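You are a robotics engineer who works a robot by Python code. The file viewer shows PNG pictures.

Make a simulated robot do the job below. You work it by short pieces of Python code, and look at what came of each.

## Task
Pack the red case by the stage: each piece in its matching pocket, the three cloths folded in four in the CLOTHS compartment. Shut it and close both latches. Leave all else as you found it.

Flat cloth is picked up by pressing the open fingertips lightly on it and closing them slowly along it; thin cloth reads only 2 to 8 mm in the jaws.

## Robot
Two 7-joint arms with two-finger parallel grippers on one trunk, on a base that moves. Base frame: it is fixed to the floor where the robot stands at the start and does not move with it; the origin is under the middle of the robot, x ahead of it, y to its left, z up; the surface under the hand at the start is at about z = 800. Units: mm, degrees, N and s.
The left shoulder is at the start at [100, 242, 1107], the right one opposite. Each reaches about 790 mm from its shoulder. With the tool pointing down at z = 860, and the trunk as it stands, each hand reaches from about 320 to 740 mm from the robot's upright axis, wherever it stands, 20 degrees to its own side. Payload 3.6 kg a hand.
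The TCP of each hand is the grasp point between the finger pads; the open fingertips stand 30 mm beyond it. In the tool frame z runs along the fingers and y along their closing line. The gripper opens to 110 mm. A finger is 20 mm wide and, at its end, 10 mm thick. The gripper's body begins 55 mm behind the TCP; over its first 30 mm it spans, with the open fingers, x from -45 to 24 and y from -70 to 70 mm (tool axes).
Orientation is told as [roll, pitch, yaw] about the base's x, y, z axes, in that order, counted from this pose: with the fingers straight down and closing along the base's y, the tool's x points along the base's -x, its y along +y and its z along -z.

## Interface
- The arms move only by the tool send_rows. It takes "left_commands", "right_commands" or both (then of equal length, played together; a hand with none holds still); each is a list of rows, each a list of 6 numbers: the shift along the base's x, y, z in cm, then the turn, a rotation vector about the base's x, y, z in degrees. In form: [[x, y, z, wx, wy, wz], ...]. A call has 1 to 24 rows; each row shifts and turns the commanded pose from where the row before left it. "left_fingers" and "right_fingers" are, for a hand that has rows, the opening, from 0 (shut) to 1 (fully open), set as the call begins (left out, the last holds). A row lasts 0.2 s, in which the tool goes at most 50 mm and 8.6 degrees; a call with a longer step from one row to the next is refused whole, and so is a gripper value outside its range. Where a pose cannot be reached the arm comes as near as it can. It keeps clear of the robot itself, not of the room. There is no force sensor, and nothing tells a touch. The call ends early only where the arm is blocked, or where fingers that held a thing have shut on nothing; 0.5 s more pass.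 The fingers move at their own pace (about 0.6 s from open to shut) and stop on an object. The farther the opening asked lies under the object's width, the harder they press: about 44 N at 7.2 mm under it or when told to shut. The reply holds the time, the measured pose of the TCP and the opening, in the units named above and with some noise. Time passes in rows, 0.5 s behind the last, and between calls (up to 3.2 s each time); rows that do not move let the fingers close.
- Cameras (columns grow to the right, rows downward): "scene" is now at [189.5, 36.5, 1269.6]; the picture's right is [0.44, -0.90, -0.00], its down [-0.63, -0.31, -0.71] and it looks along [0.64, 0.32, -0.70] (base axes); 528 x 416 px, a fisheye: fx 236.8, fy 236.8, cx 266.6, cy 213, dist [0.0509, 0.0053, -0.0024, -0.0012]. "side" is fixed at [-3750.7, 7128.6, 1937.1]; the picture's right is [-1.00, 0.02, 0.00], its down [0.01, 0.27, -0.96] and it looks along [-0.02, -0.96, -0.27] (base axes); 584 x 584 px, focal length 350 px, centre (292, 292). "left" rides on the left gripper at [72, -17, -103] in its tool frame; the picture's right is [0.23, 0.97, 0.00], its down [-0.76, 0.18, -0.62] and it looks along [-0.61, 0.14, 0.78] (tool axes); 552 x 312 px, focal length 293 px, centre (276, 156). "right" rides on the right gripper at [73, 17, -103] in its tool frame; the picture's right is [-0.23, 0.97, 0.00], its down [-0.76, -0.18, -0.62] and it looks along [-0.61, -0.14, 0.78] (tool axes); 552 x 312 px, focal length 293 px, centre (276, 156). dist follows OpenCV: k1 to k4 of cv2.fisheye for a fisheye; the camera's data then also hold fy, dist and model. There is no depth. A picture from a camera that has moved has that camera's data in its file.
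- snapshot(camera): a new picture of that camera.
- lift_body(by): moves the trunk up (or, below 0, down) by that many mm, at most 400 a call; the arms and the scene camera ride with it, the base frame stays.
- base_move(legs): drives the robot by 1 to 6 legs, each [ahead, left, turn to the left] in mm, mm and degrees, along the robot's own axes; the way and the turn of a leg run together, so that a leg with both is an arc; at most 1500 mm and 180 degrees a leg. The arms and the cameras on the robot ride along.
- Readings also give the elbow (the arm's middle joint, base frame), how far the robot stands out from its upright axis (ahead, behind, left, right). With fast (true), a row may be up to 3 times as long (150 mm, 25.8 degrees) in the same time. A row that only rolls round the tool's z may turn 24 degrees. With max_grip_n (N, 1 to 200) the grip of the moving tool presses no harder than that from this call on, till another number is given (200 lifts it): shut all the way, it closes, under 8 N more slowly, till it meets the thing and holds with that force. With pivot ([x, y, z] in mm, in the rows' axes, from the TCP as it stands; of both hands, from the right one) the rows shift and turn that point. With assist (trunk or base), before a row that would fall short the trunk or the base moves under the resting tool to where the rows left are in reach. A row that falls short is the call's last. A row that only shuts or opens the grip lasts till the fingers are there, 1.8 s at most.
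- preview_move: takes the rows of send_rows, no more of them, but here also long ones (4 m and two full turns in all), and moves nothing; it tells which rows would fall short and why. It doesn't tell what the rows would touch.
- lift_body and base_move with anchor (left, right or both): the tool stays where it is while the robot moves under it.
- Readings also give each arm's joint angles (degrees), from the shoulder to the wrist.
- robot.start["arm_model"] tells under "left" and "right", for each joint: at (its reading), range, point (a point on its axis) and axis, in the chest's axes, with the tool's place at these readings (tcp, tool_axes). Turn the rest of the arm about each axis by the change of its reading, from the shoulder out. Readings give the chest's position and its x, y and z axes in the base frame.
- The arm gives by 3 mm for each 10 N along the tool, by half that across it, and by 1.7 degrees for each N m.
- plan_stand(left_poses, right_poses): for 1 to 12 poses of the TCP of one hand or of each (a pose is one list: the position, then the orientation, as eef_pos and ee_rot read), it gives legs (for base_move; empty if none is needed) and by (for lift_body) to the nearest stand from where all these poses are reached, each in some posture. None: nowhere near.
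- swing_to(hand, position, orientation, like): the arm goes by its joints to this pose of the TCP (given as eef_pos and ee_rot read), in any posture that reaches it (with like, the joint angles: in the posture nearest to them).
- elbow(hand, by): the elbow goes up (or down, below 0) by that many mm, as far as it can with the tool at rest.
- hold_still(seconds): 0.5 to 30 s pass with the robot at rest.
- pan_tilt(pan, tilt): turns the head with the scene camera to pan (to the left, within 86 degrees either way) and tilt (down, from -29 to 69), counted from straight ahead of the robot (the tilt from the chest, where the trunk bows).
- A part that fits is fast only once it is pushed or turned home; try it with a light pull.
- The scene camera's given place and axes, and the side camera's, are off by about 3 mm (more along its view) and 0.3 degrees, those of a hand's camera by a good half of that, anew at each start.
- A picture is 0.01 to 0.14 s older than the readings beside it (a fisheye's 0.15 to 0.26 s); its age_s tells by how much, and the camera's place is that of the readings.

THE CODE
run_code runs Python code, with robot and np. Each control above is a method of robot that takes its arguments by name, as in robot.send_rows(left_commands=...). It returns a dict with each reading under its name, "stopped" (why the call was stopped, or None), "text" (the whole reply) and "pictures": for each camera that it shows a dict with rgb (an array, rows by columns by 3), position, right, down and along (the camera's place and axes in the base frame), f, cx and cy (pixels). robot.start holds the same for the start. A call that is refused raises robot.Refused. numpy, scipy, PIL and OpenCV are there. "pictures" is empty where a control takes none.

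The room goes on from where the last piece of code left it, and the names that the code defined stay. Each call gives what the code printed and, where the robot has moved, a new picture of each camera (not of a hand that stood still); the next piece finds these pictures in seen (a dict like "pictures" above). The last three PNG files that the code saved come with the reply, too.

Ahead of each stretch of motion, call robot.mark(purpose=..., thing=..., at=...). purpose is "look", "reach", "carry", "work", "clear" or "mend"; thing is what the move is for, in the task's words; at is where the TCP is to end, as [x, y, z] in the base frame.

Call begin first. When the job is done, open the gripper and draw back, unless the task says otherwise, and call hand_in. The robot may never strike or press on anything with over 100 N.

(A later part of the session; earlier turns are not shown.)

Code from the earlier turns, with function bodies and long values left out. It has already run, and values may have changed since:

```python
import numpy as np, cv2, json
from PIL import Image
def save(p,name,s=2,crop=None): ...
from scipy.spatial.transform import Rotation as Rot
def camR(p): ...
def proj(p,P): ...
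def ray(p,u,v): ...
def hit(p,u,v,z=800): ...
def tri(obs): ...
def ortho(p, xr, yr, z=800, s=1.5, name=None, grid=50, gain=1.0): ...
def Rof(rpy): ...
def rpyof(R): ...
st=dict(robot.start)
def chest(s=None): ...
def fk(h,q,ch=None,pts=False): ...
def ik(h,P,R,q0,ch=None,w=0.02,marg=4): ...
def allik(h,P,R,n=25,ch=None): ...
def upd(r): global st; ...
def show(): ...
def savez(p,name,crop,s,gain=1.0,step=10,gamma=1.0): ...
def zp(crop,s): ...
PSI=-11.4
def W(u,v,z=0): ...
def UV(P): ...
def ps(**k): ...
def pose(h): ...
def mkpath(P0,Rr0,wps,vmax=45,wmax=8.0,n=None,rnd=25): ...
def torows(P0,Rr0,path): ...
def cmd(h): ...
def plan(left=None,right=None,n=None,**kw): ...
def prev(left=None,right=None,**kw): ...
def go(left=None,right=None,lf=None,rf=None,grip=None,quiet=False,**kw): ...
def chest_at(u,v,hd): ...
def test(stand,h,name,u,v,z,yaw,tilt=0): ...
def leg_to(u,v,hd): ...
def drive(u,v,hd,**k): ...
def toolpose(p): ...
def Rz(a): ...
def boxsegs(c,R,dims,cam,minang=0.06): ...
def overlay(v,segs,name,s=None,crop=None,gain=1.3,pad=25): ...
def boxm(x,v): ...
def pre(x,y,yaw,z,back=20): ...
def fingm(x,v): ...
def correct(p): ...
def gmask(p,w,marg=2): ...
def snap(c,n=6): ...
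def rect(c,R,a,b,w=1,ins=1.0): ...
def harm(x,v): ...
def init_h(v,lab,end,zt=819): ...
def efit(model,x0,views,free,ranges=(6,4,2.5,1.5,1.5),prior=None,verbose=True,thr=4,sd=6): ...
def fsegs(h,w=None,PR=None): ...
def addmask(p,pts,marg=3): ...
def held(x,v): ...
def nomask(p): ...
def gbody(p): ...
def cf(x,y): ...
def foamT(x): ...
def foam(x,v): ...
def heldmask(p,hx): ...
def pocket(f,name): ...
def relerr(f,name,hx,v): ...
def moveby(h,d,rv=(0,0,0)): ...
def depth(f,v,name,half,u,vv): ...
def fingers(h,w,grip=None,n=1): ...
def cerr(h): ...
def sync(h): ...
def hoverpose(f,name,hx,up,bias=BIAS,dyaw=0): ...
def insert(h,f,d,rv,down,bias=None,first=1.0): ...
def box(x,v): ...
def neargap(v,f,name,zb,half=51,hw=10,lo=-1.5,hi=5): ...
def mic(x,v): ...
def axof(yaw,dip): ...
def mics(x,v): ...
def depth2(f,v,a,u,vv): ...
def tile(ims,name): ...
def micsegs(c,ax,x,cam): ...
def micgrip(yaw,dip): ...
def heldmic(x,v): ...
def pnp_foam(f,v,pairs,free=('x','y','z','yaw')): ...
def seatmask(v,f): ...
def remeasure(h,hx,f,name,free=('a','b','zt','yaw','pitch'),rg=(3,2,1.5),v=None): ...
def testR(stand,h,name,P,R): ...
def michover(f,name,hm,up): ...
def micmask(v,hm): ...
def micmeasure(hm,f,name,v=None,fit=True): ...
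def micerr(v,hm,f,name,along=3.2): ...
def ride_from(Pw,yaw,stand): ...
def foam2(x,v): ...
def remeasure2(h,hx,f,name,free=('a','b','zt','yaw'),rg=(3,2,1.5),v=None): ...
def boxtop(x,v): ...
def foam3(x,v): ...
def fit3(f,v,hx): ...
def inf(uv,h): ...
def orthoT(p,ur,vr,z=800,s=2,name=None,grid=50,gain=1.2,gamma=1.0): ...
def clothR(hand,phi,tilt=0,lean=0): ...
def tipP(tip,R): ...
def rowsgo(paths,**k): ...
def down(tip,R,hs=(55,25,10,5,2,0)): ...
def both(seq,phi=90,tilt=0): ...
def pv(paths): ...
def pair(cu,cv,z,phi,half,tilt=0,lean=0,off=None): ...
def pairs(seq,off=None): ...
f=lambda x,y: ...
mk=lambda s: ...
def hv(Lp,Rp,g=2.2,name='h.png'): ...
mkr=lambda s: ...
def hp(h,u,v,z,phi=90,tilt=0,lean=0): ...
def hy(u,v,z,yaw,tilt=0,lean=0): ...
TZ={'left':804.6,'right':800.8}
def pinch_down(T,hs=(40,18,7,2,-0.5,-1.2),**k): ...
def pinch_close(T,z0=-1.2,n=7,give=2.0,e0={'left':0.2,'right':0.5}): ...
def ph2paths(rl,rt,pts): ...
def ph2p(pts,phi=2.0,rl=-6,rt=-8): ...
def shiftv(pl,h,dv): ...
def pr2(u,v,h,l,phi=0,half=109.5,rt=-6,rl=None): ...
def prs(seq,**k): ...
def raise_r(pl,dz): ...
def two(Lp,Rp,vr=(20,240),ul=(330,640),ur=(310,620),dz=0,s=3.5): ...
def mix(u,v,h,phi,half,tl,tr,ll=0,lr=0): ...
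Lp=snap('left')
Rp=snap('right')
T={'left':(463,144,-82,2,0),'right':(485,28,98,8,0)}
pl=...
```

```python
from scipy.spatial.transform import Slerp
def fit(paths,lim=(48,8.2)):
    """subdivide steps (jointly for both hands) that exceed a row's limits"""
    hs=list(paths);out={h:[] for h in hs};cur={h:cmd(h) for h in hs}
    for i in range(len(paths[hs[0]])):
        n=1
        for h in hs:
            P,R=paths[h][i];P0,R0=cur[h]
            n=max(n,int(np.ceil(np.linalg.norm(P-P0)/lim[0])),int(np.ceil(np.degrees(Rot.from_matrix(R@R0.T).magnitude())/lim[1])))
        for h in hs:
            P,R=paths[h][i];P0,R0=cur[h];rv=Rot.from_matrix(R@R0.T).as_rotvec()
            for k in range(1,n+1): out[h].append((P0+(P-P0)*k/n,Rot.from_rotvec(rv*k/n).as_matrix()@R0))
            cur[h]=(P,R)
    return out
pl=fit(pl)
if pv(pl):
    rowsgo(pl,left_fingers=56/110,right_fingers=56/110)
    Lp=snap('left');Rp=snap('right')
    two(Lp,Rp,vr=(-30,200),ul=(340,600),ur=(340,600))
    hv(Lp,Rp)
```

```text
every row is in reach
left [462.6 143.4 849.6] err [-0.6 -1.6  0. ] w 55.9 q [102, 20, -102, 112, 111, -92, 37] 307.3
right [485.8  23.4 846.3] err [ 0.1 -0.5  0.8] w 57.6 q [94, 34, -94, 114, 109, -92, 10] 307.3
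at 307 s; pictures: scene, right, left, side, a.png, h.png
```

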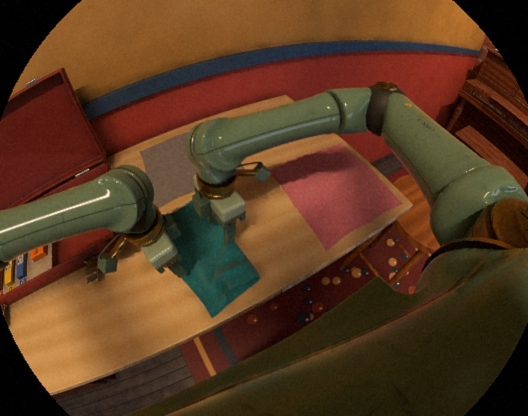

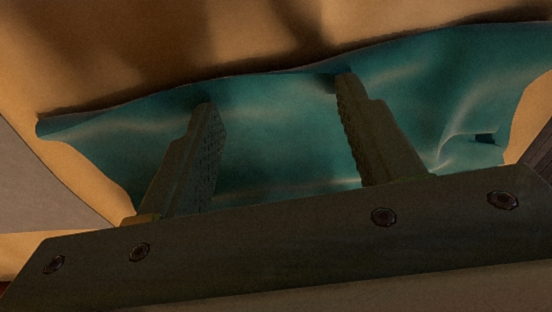

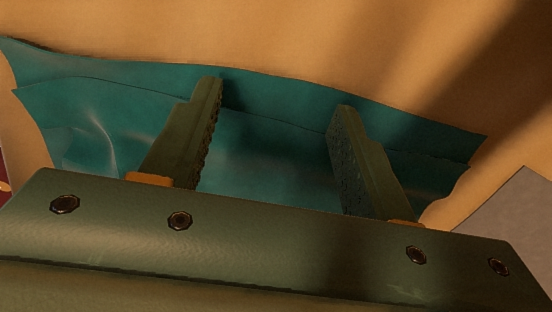

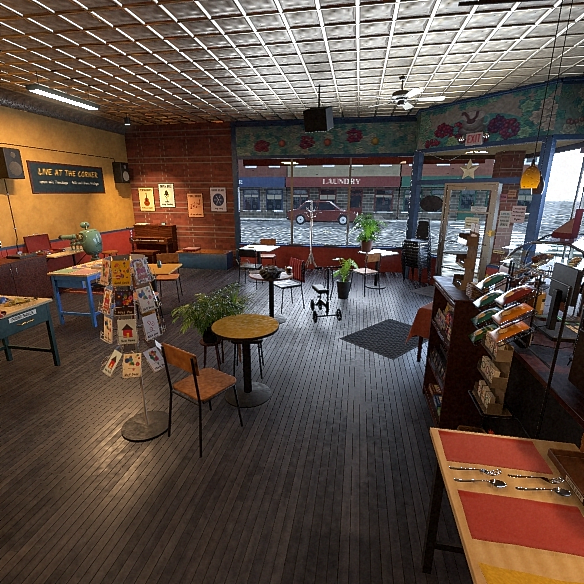

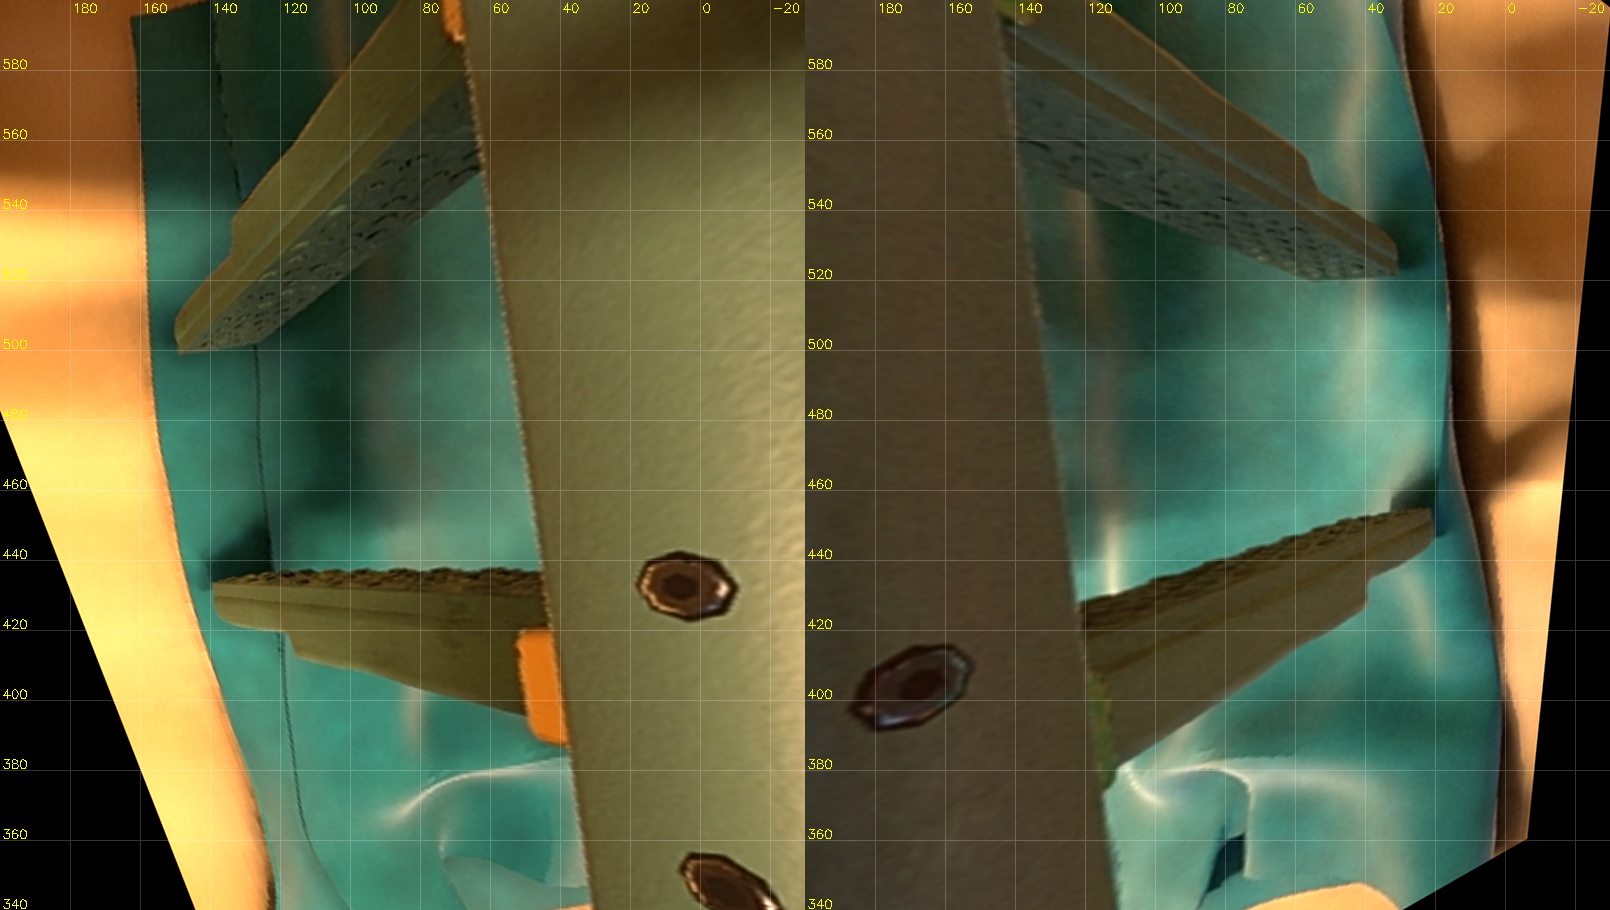

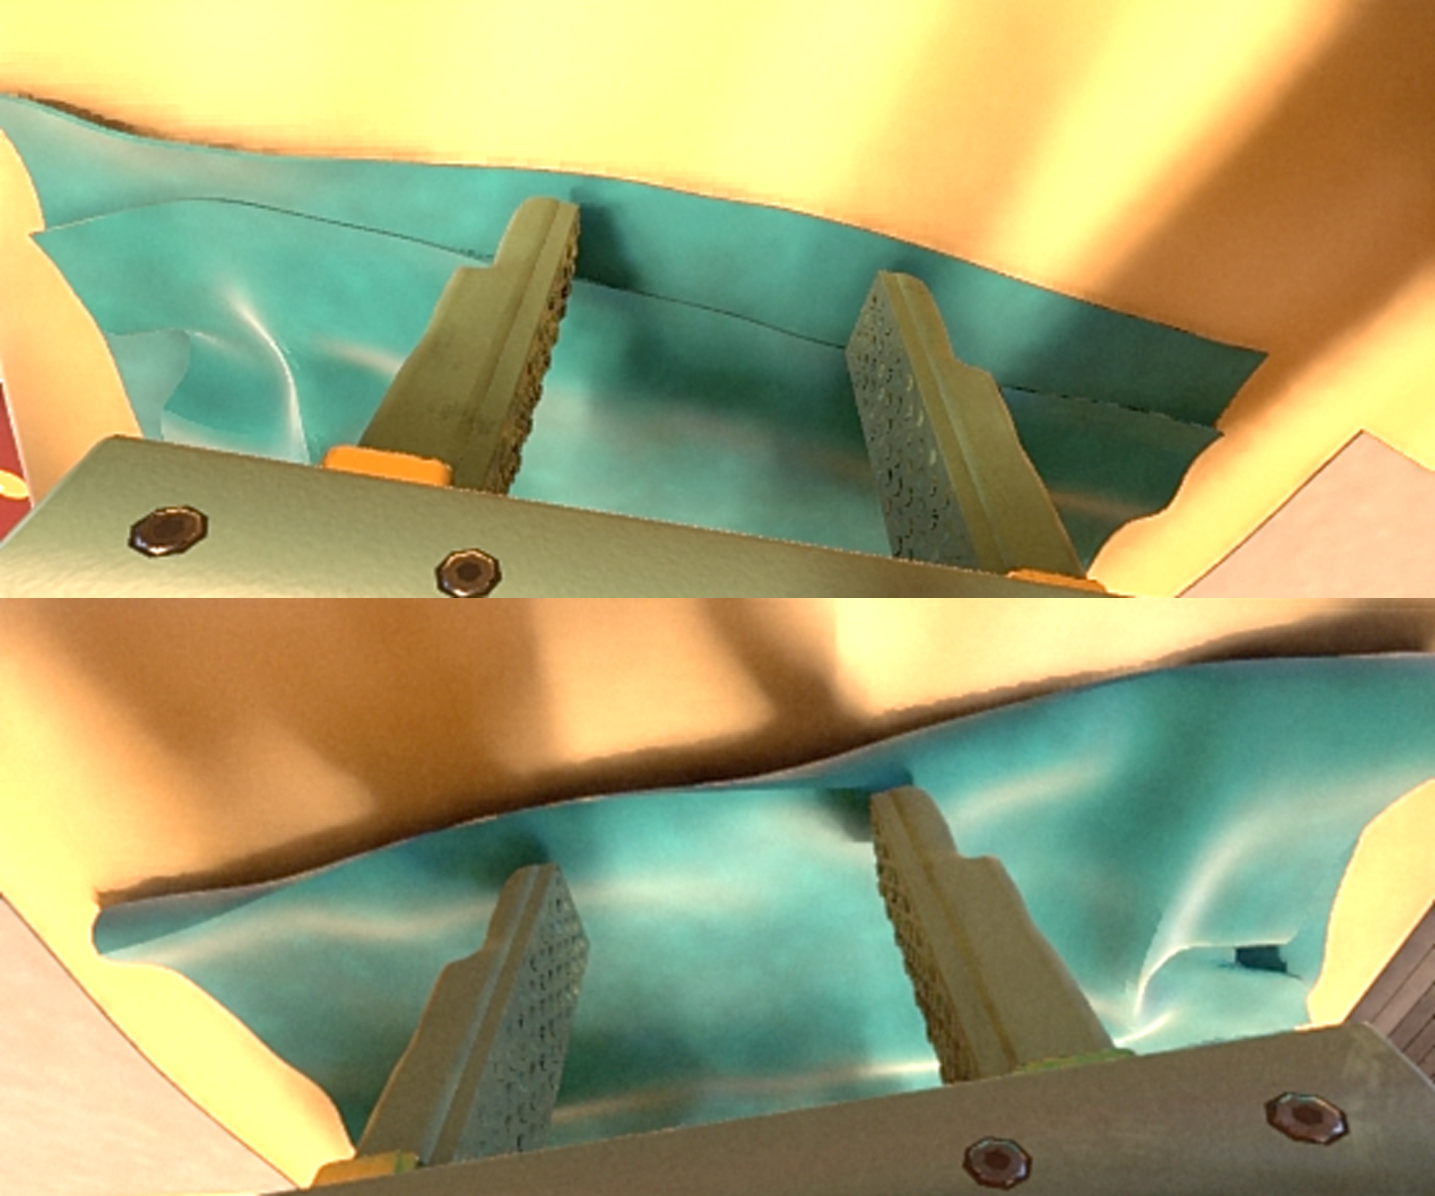

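```python
T={'left':(463,147,-82,2,0),'right':(485,28.5,98,8,0)}
hs={'left':(8,3,0,-1.2),'right':(9,5,2.5,1.2)}
pl={h:[hy(t[0],t[1],TZ[h]+z,*t[2:]) for z in hs[h]] for h,t in T.items()}
rowsgo(pl)
Lp=snap('left');Rp=snap('right')
two(Lp,Rp,vr=(-30,200),ul=(340,600),ur=(340,600))
```

```text
left [463.1 146.5 834. ] err [-0.1 -1.5  0.6] w 55.9 q [100, 21, -103, 111, 108, -90, 37] 308.6
right [485.3  23.5 832.3] err [-0.4 -0.8  0.6] w 56.1 q [92, 34, -94, 113, 107, -91, 9] 308.6
at 309 s; pictures: scene, right, left, side, a.png
```

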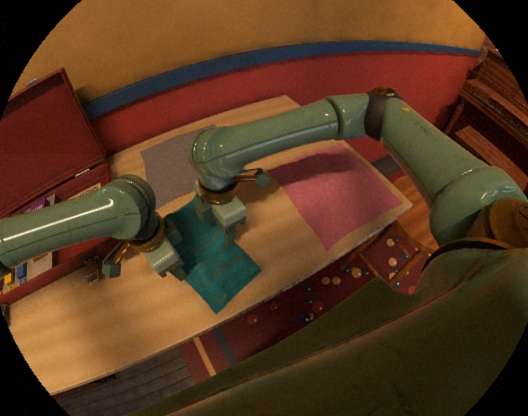

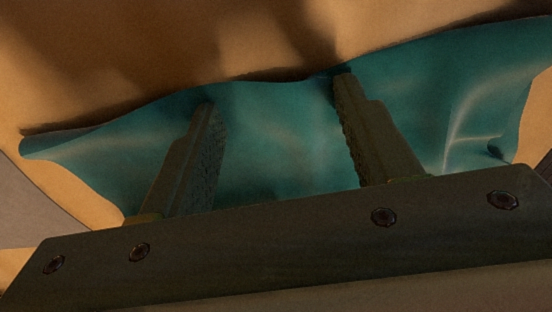

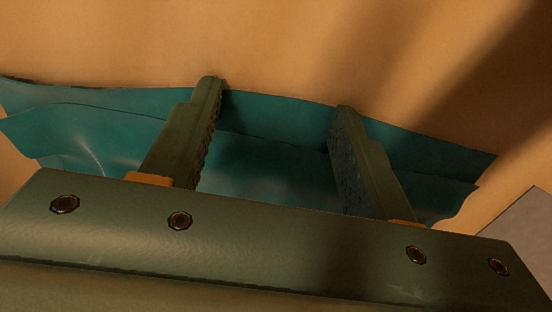

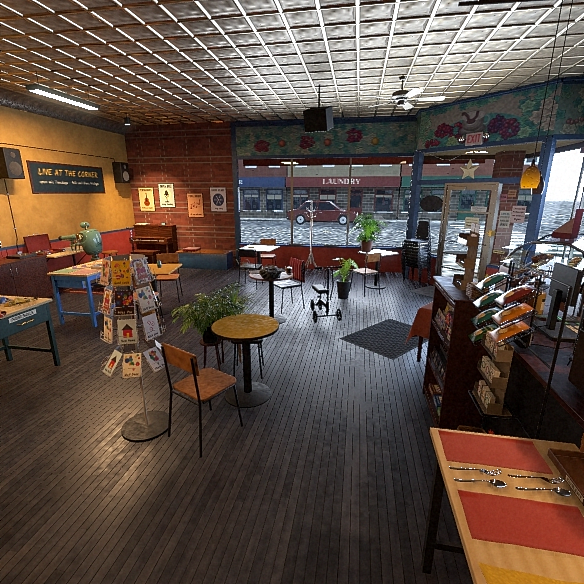

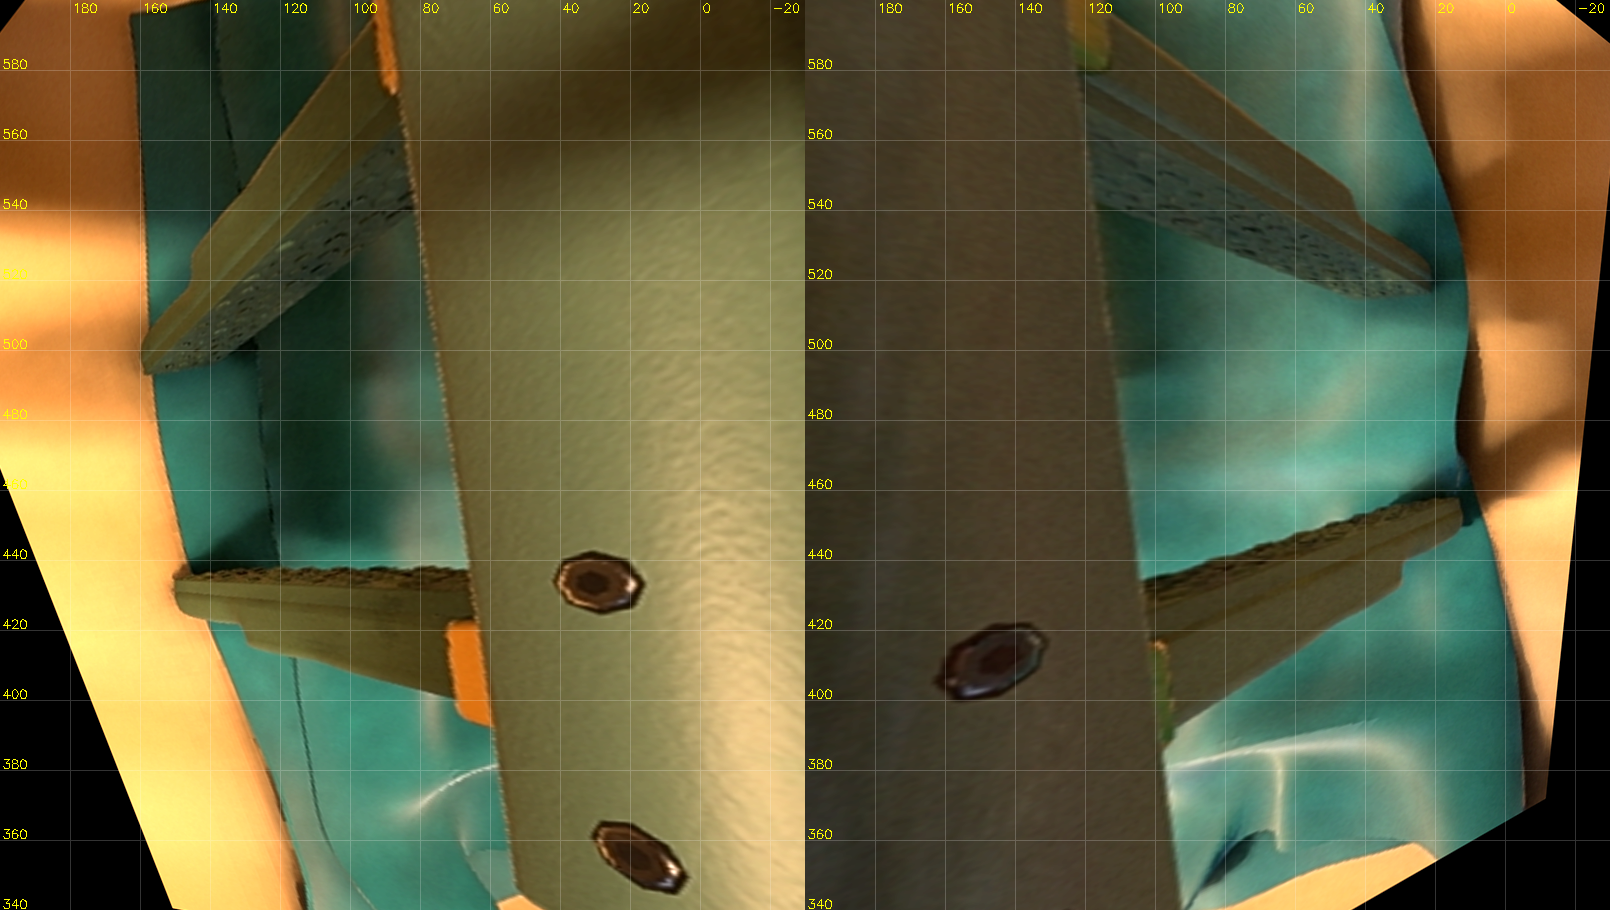

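```python
Z={'left':TZ['left']-2.8,'right':TZ['right']-1.0}
rowsgo({h:[hy(t[0],t[1],Z[h],*t[2:])] for h,t in T.items()})
```

```text
left [462.6 146.3 833.8] err [-0.6 -1.6  2. ] w 55.9 q [100, 21, -103, 111, 108, -90, 37] 309.1
right [485.   23.7 831.3] err [-0.7 -0.5  1.8] w 56.1 q [92, 33, -94, 112, 107, -91, 9] 309.1
at 309 s; pictures: scene, side
```

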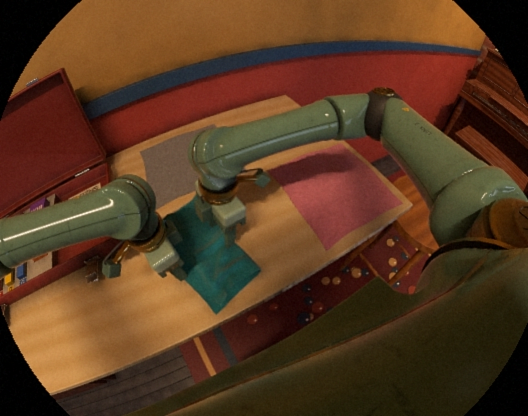

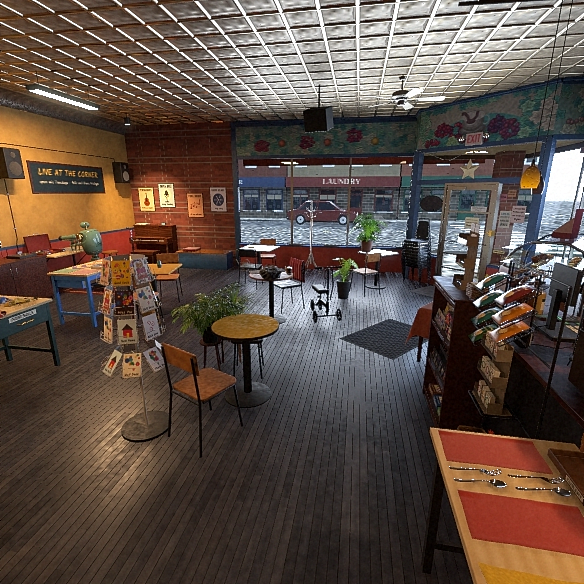

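```python
robot.mark(purpose='work',thing='teal cloth (second fold)',at=W(474,88,832).tolist())
Z={'left':TZ['left']-3.0,'right':TZ['right']-1.7}
rowsgo({h:[hy(t[0],t[1],Z[h],*t[2:])]*14 for h,t in T.items()},left_fingers=0,right_fingers=0,max_grip_n=7.5)
Lp=snap('left');Rp=snap('right')
hv(Lp,Rp)
```

```text
left [462.2 146.  834.1] err [-1.1 -1.8  2.5] w 6.8 q [99, 21, -103, 112, 108, -90, 36] 315.5
right [484.9  23.9 831.1] err [-0.7 -0.3  2.3] w 10.4 q [92, 33, -94, 113, 106, -91, 9] 315.5
at 316 s; pictures: scene, right, left, side, h.png
```

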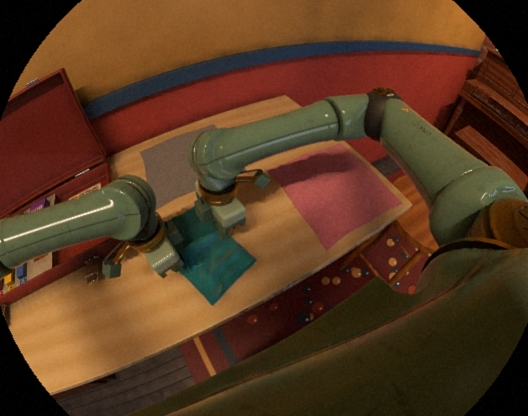

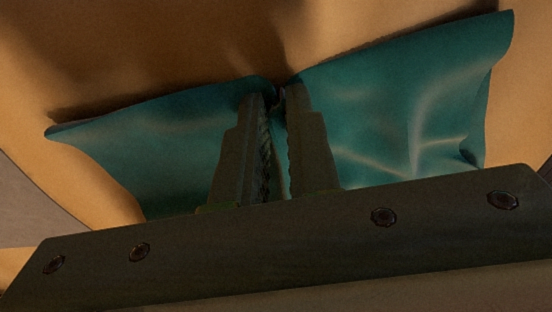

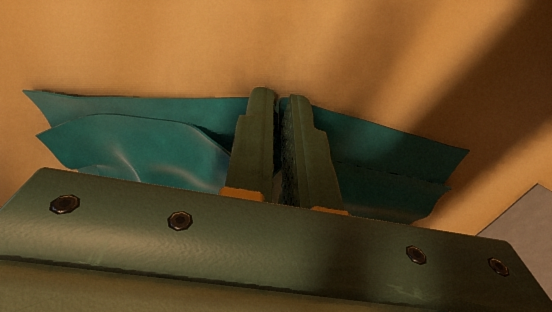

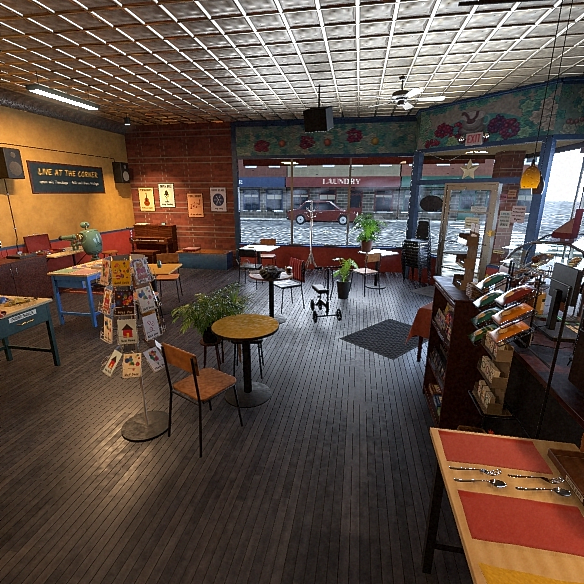

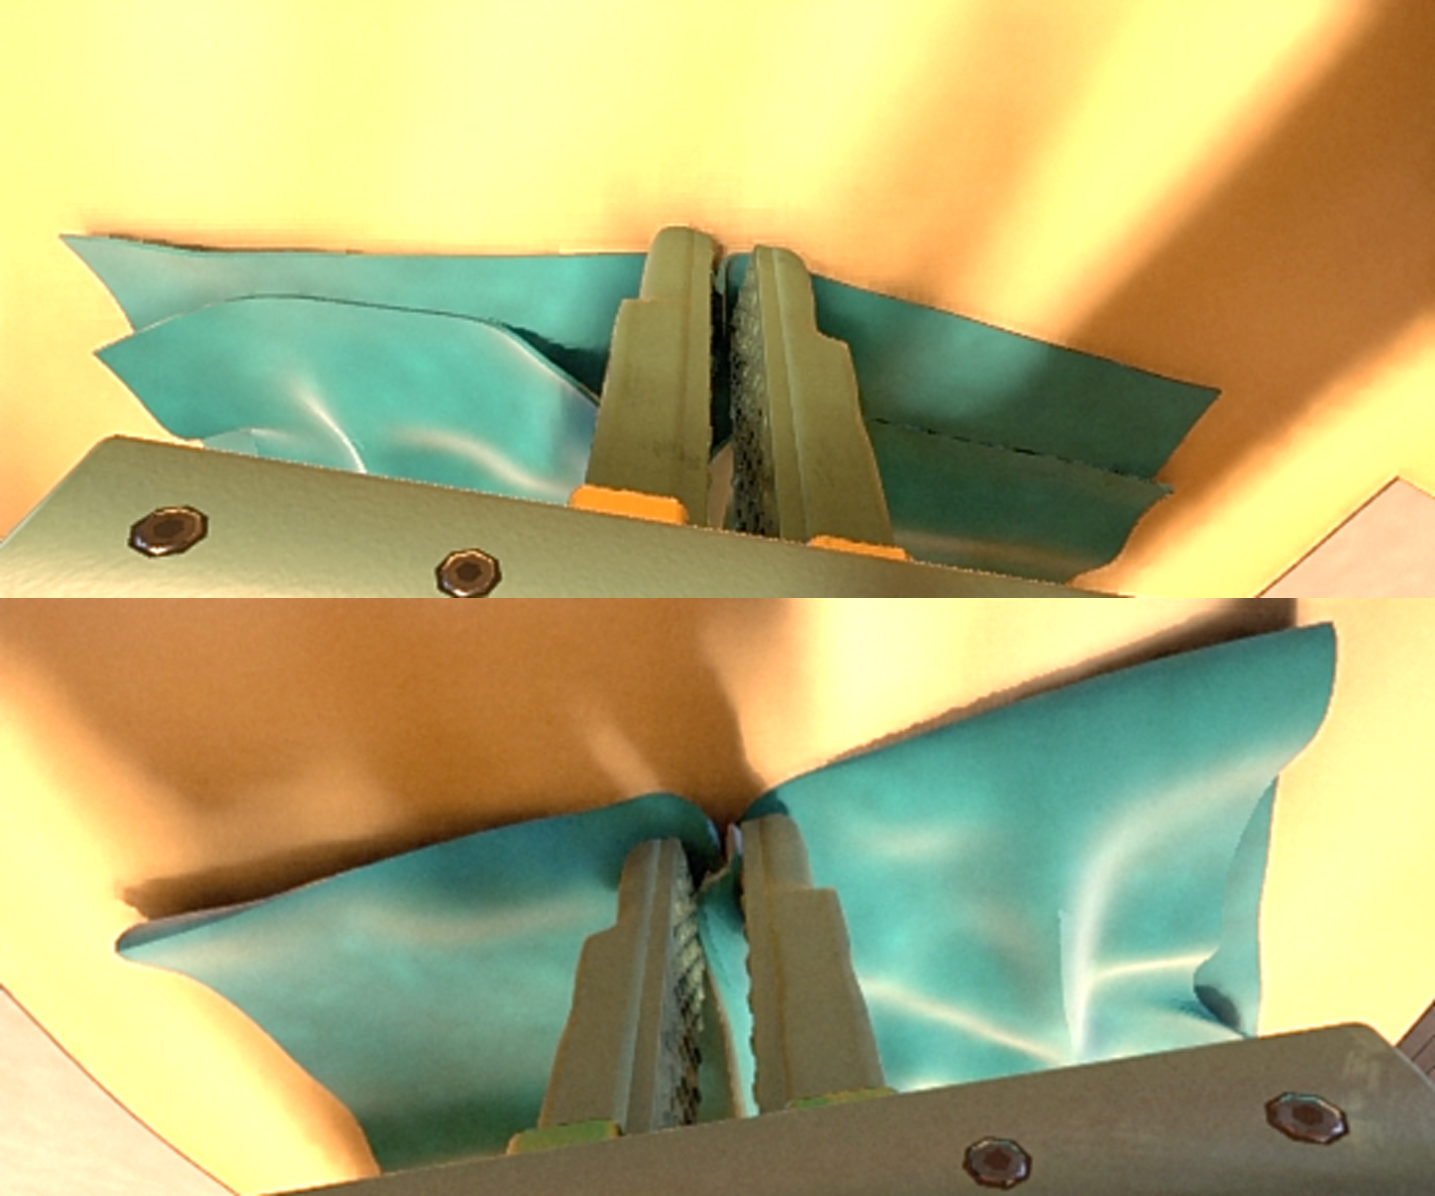

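```python
Z={'left':TZ['left']-0.3,'right':TZ['right']+0.8}
rowsgo({h:[hy(t[0],t[1],Z[h],*t[2:])]*4 for h,t in T.items()},left_fingers=0,right_fingers=0,max_grip_n=35)
Lp=snap('left');Rp=snap('right')
hv(Lp,Rp)
```

```text
left [462.7 146.2 834.2] err [-0.5 -1.7 -0.1] w 2.2 q [100, 21, -103, 112, 108, -91, 37] 316.4
right [485.3  23.9 832.3] err [-0.4 -0.4  1. ] w 3.2 q [92, 34, -94, 113, 107, -91, 9] 316.4
at 316 s; pictures: scene, right, left, side, h.png
```

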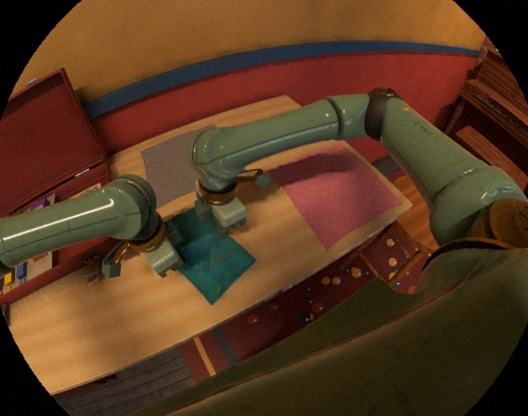

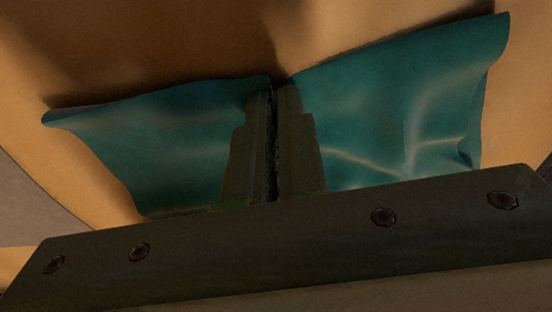

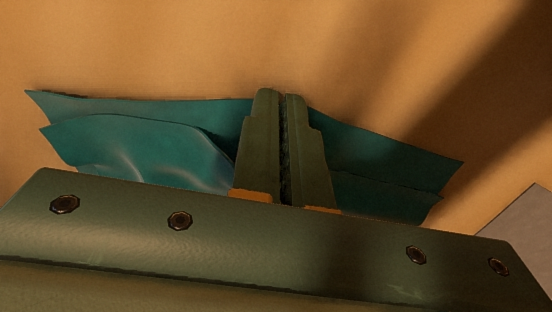

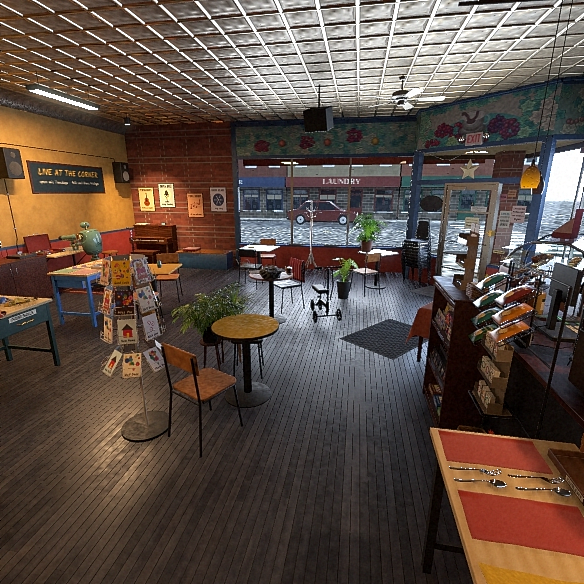

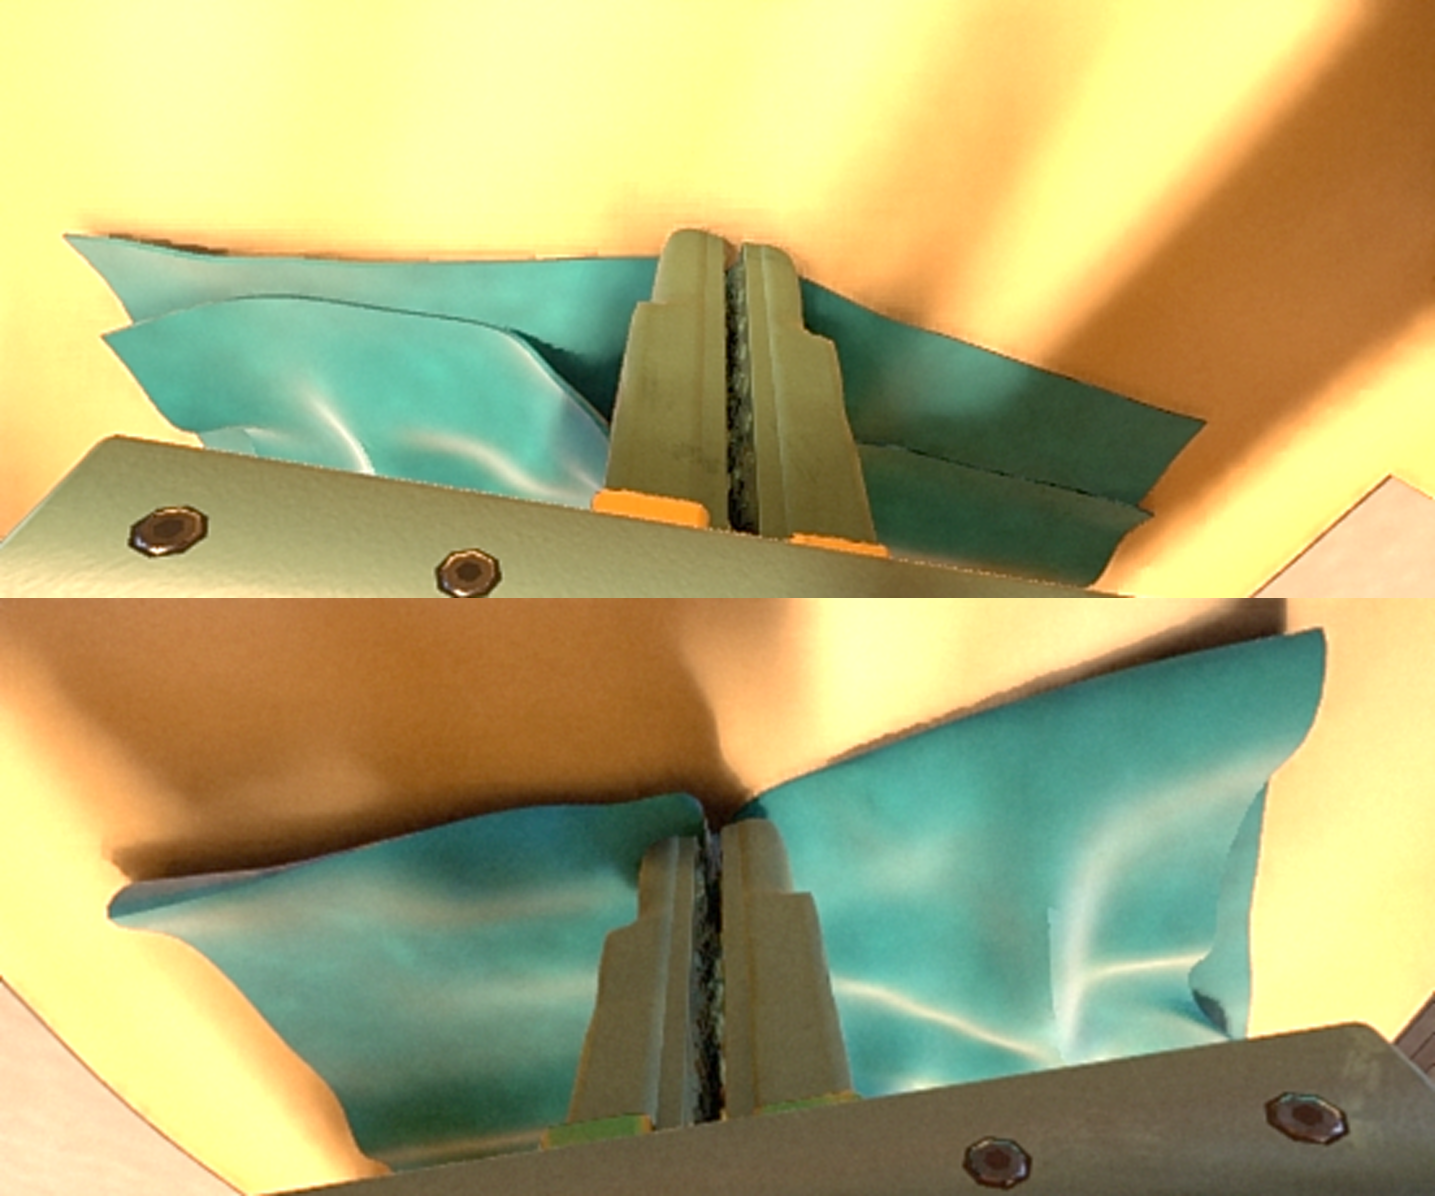

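```python
robot.mark(purpose='carry',thing='teal cloth',at=W(474,88,1025).tolist())
def duo(u,v,h,phi=90,half=60,tl=2,tr=8,lean=0,dz=0):
    a=pair(u,v,h,phi,half,tl,lean)['left'];b=pair(u,v,h+dz,phi,half,tr,lean)['right']
    return {'left':a,'right':b}
def duos(L): return fit({h:[l[h] for l in L] for h in('left','right')})
hs=[4,12,24,38,54,70,86,102,118,134,150,165,178,188,194]
L=[duo(474,88,h,99.5-9.5*min(1,max(0,(h-60)/120)),60,2,8) for h in hs]
pl=duos(L)
if pv(pl): rowsgo(pl)
```

```text
every row is in reach
left [ 473.4  147.8 1029. ] err [-0.8 -1.1  0.4] w 2.0 q [123, 22, -93, 108, 143, -105, 28] 319.7
right [ 474.1   23.1 1025. ] err [-0.1 -0.8  0.5] w 3.2 q [120, 34, -90, 115, 140, -102, 23] 319.7
at 320 s; pictures: scene, right, left, side
```

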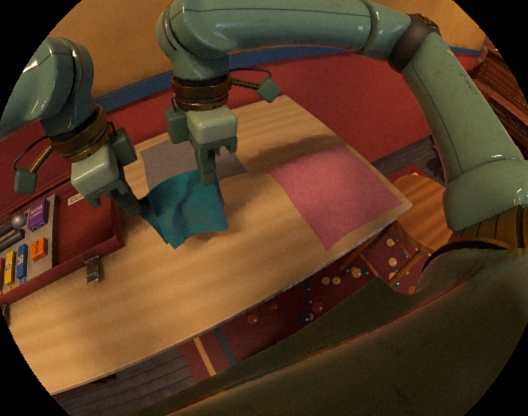

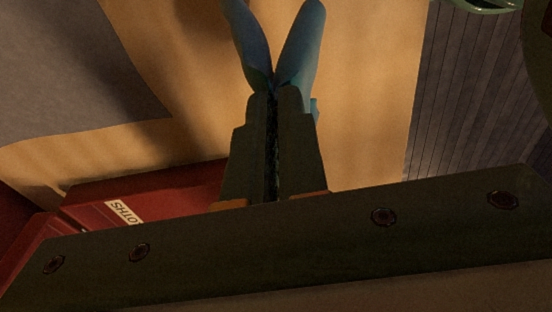

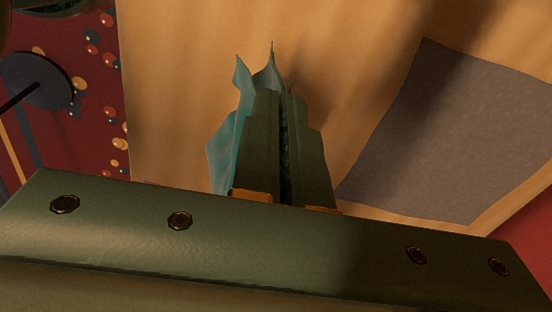

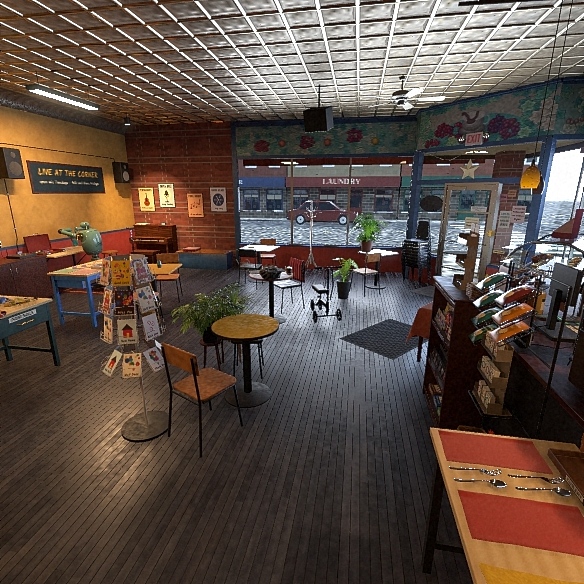

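```python
Lp=snap('left');Rp=snap('right');Sp=snap('scene')
hv(Lp,Rp)
savez(Sp,'s.png',(110,110,330,330),5,gain=2.0,gamma=0.8)
show()
```

```text
left [493.3, 51.3, 1029.0] [0.0, -2.2, -101.4] grip 2.0 q [123.0, 22.0, -93.0, 108.0, 143.0, -105.0, 28.0]
right [469.3, -71.1, 1025.0] [0.2, -8.3, 78.8] grip 3.2 q [120.0, 34.0, -90.0, 115.0, 140.0, -102.0, 23.0]
base [58.6, 102.5, -11.2] chest [141.4, 83.3, 1116.1] t 319.7
at 320 s; pictures: h.png, s.png
```

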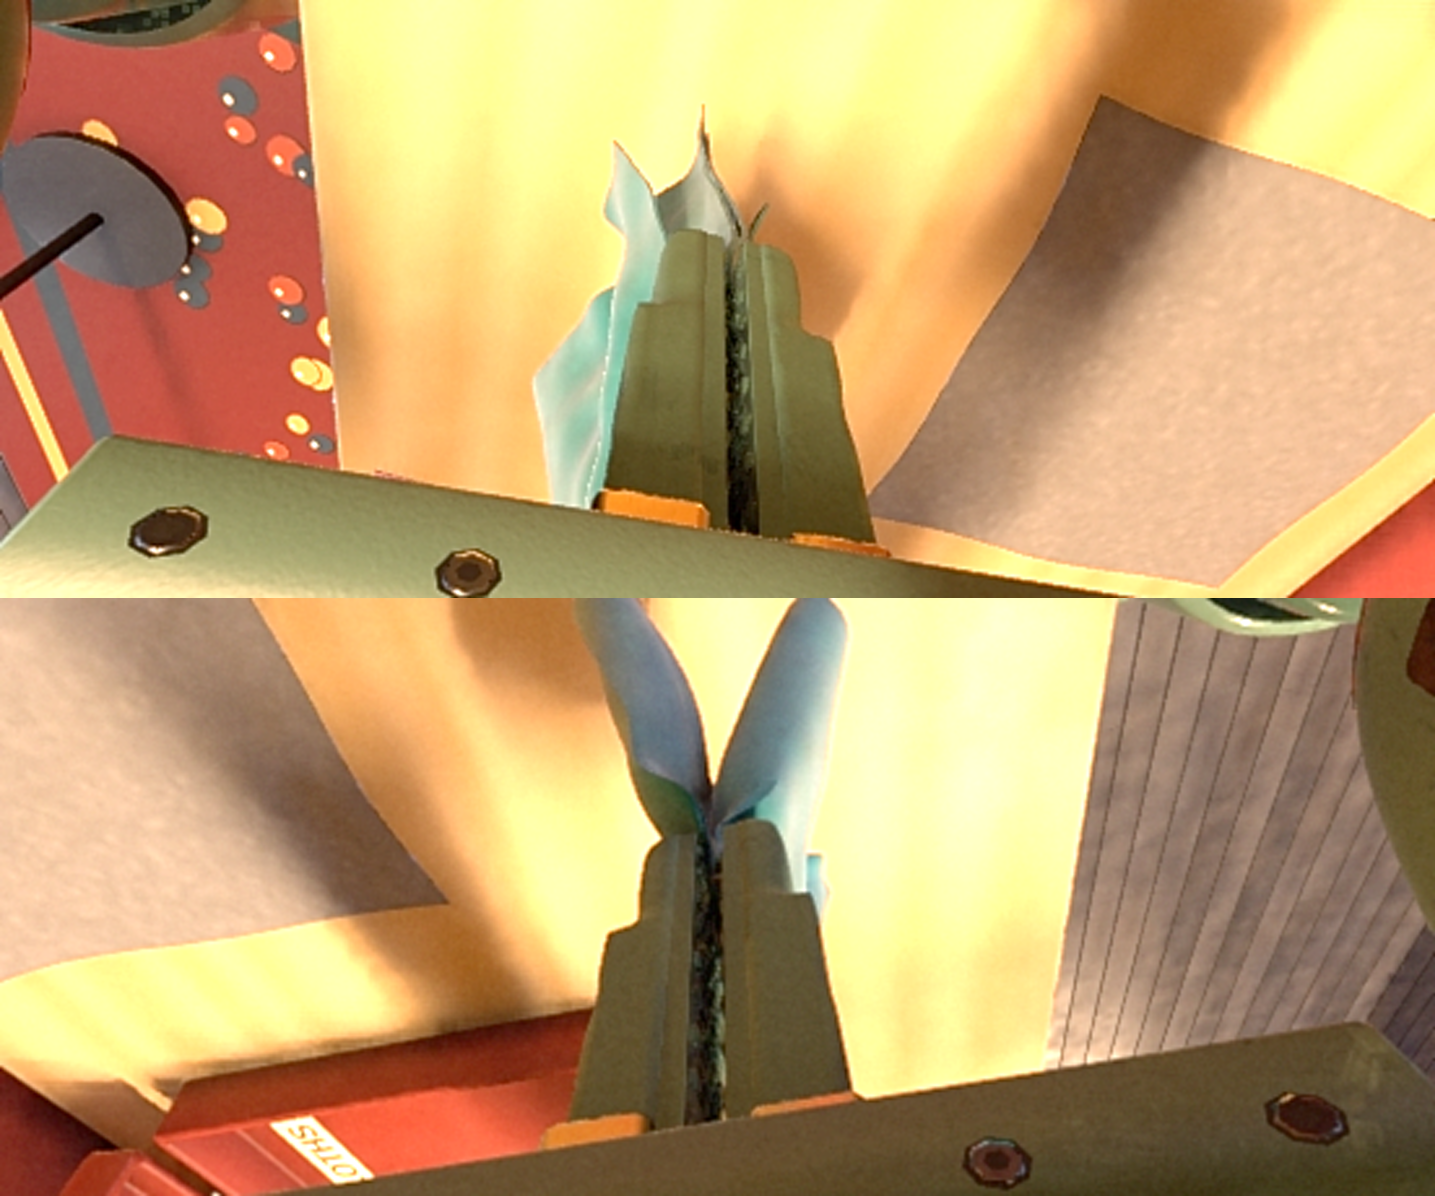

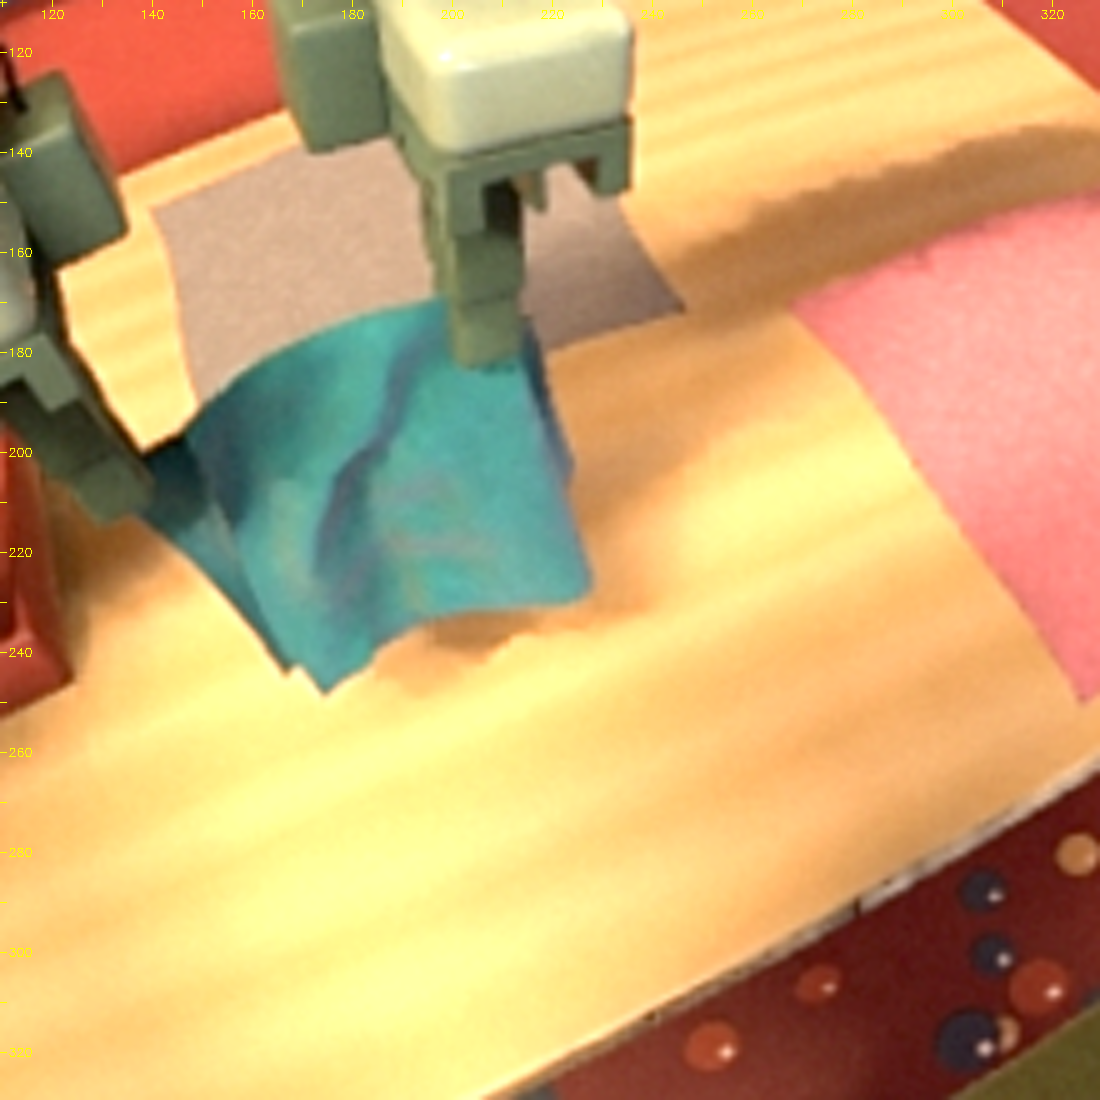

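```python
def orthoV(p,u,vr,zr,s=4,name=None,gain=2.0,grid=20):
    H=int((zr[1]-zr[0])*s);Wd=int((vr[1]-vr[0])*s)
    Zz=zr[1]-(np.arange(H)+.5)/s;V=vr[1]-(np.arange(Wd)+.5)/s
    P=np.stack(np.broadcast_arrays(u,V[None,:],Zz[:,None]),-1).astype(float)@Rz(PSI).T
    uv=proj(p,P).astype(np.float32);im=cv2.remap(np.ascontiguousarray(p['rgb']),uv[...,0],uv[...,1],cv2.INTER_CUBIC)
    im=np.clip(255*(im*gain/255.)**.8,0,255).astype(np.uint8);ov=im.copy()
    for x in np.arange(np.ceil(zr[0]/grid)*grid,zr[1],grid):
        r=int((zr[1]-x)*s);cv2.line(ov,(0,r),(Wd,r),(255,255,255),1)
        for I in(im,ov): cv2.putText(I,str(int(x)),(2,r-2),0,.42,(255,0,0),1)
    for y in np.arange(np.ceil(vr[0]/grid)*grid,vr[1],grid):
        c=int((vr[1]-y)*s);cv2.line(ov,(c,0),(c,H),(255,255,255),1)
        for I in(im,ov): cv2.putText(I,str(int(y)),(c+2,12),0,.42,(255,0,0),1)
    im=cv2.addWeighted(im,.8,ov,.2,0)
    if name: Image.fromarray(im).save(name)
    return im
orthoV(Sp,462,(-40,200),(830,1050),name='s.png')
print(UV(Sp['position']))
for nm,(x,y),(a,b) in (('near outer hem',(174,248),(615/2.6,142/2.6)),('near inner hem',(167,244),(703/2.6,105/2.6))):
    print(nm,tri([(Sp,x,y),(Lp,a,b)]))
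print(tri([(Sp,227,228),(Rp,815/2.6,0)]))
```

```text
[ 218.2401348    73.69059346 1256.5       ]
near outer hem (array([463.23693874,  36.62502526, 902.30472233]), [array([-0.4,  0.9]), array([1., 2.])])
near inner hem (array([489.49963364,  43.4487479 , 887.07183286]), [array([-0.3,  0.7]), array([0.8, 1.8])])
(array([440.06468509, -66.03783976, 889.4441894 ]), [array([2.2, 0.5]), array([-2.4,  5.9])])
at 320 s; pictures: s.png
```

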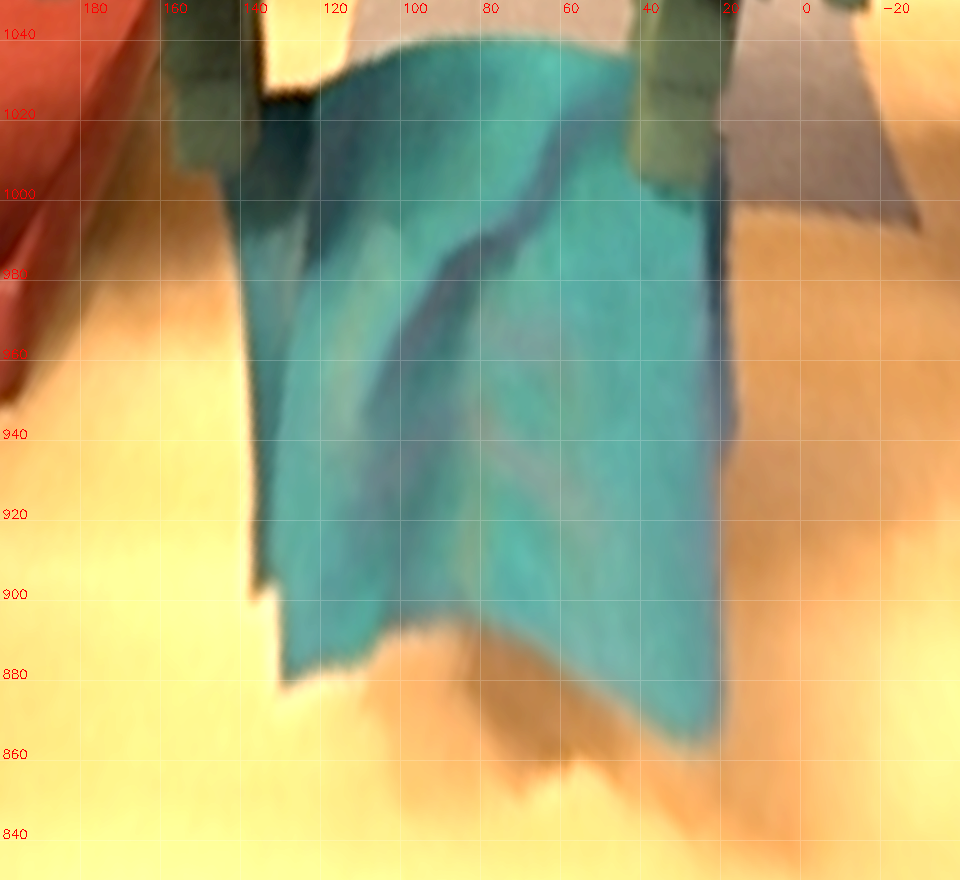

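```python
robot.mark(purpose='carry',thing='teal cloth',at=W(577,358-24,1027).tolist())
drive(140,360,0)
show()
print(UV(st['left_eef_pos']),UV(st['right_eef_pos']))
```

```text
leg [ 1.032e+02  2.478e+02 -2.000e-01] now u,v,hd [144.5 357.4] -0.1
left [643.8, 272.3, 1028.5] [0.0, -2.2, -101.6] grip 2.0 q [125.0, 20.0, -93.0, 108.0, 143.0, -105.0, 30.0]
right [618.9, 150.1, 1025.2] [0.3, -8.1, 78.1] grip 3.2 q [120.0, 37.0, -89.0, 118.0, 140.0, -102.0, 23.0]
base [212.3, 321.8, -11.5] chest [301.5, 315.3, 1114.0] t 323.0
[ 577.27648844  394.17963659 1028.5       ] [ 577.02146318  269.46883127 1025.2       ]
at 323 s; pictures: scene, right, left, side
```

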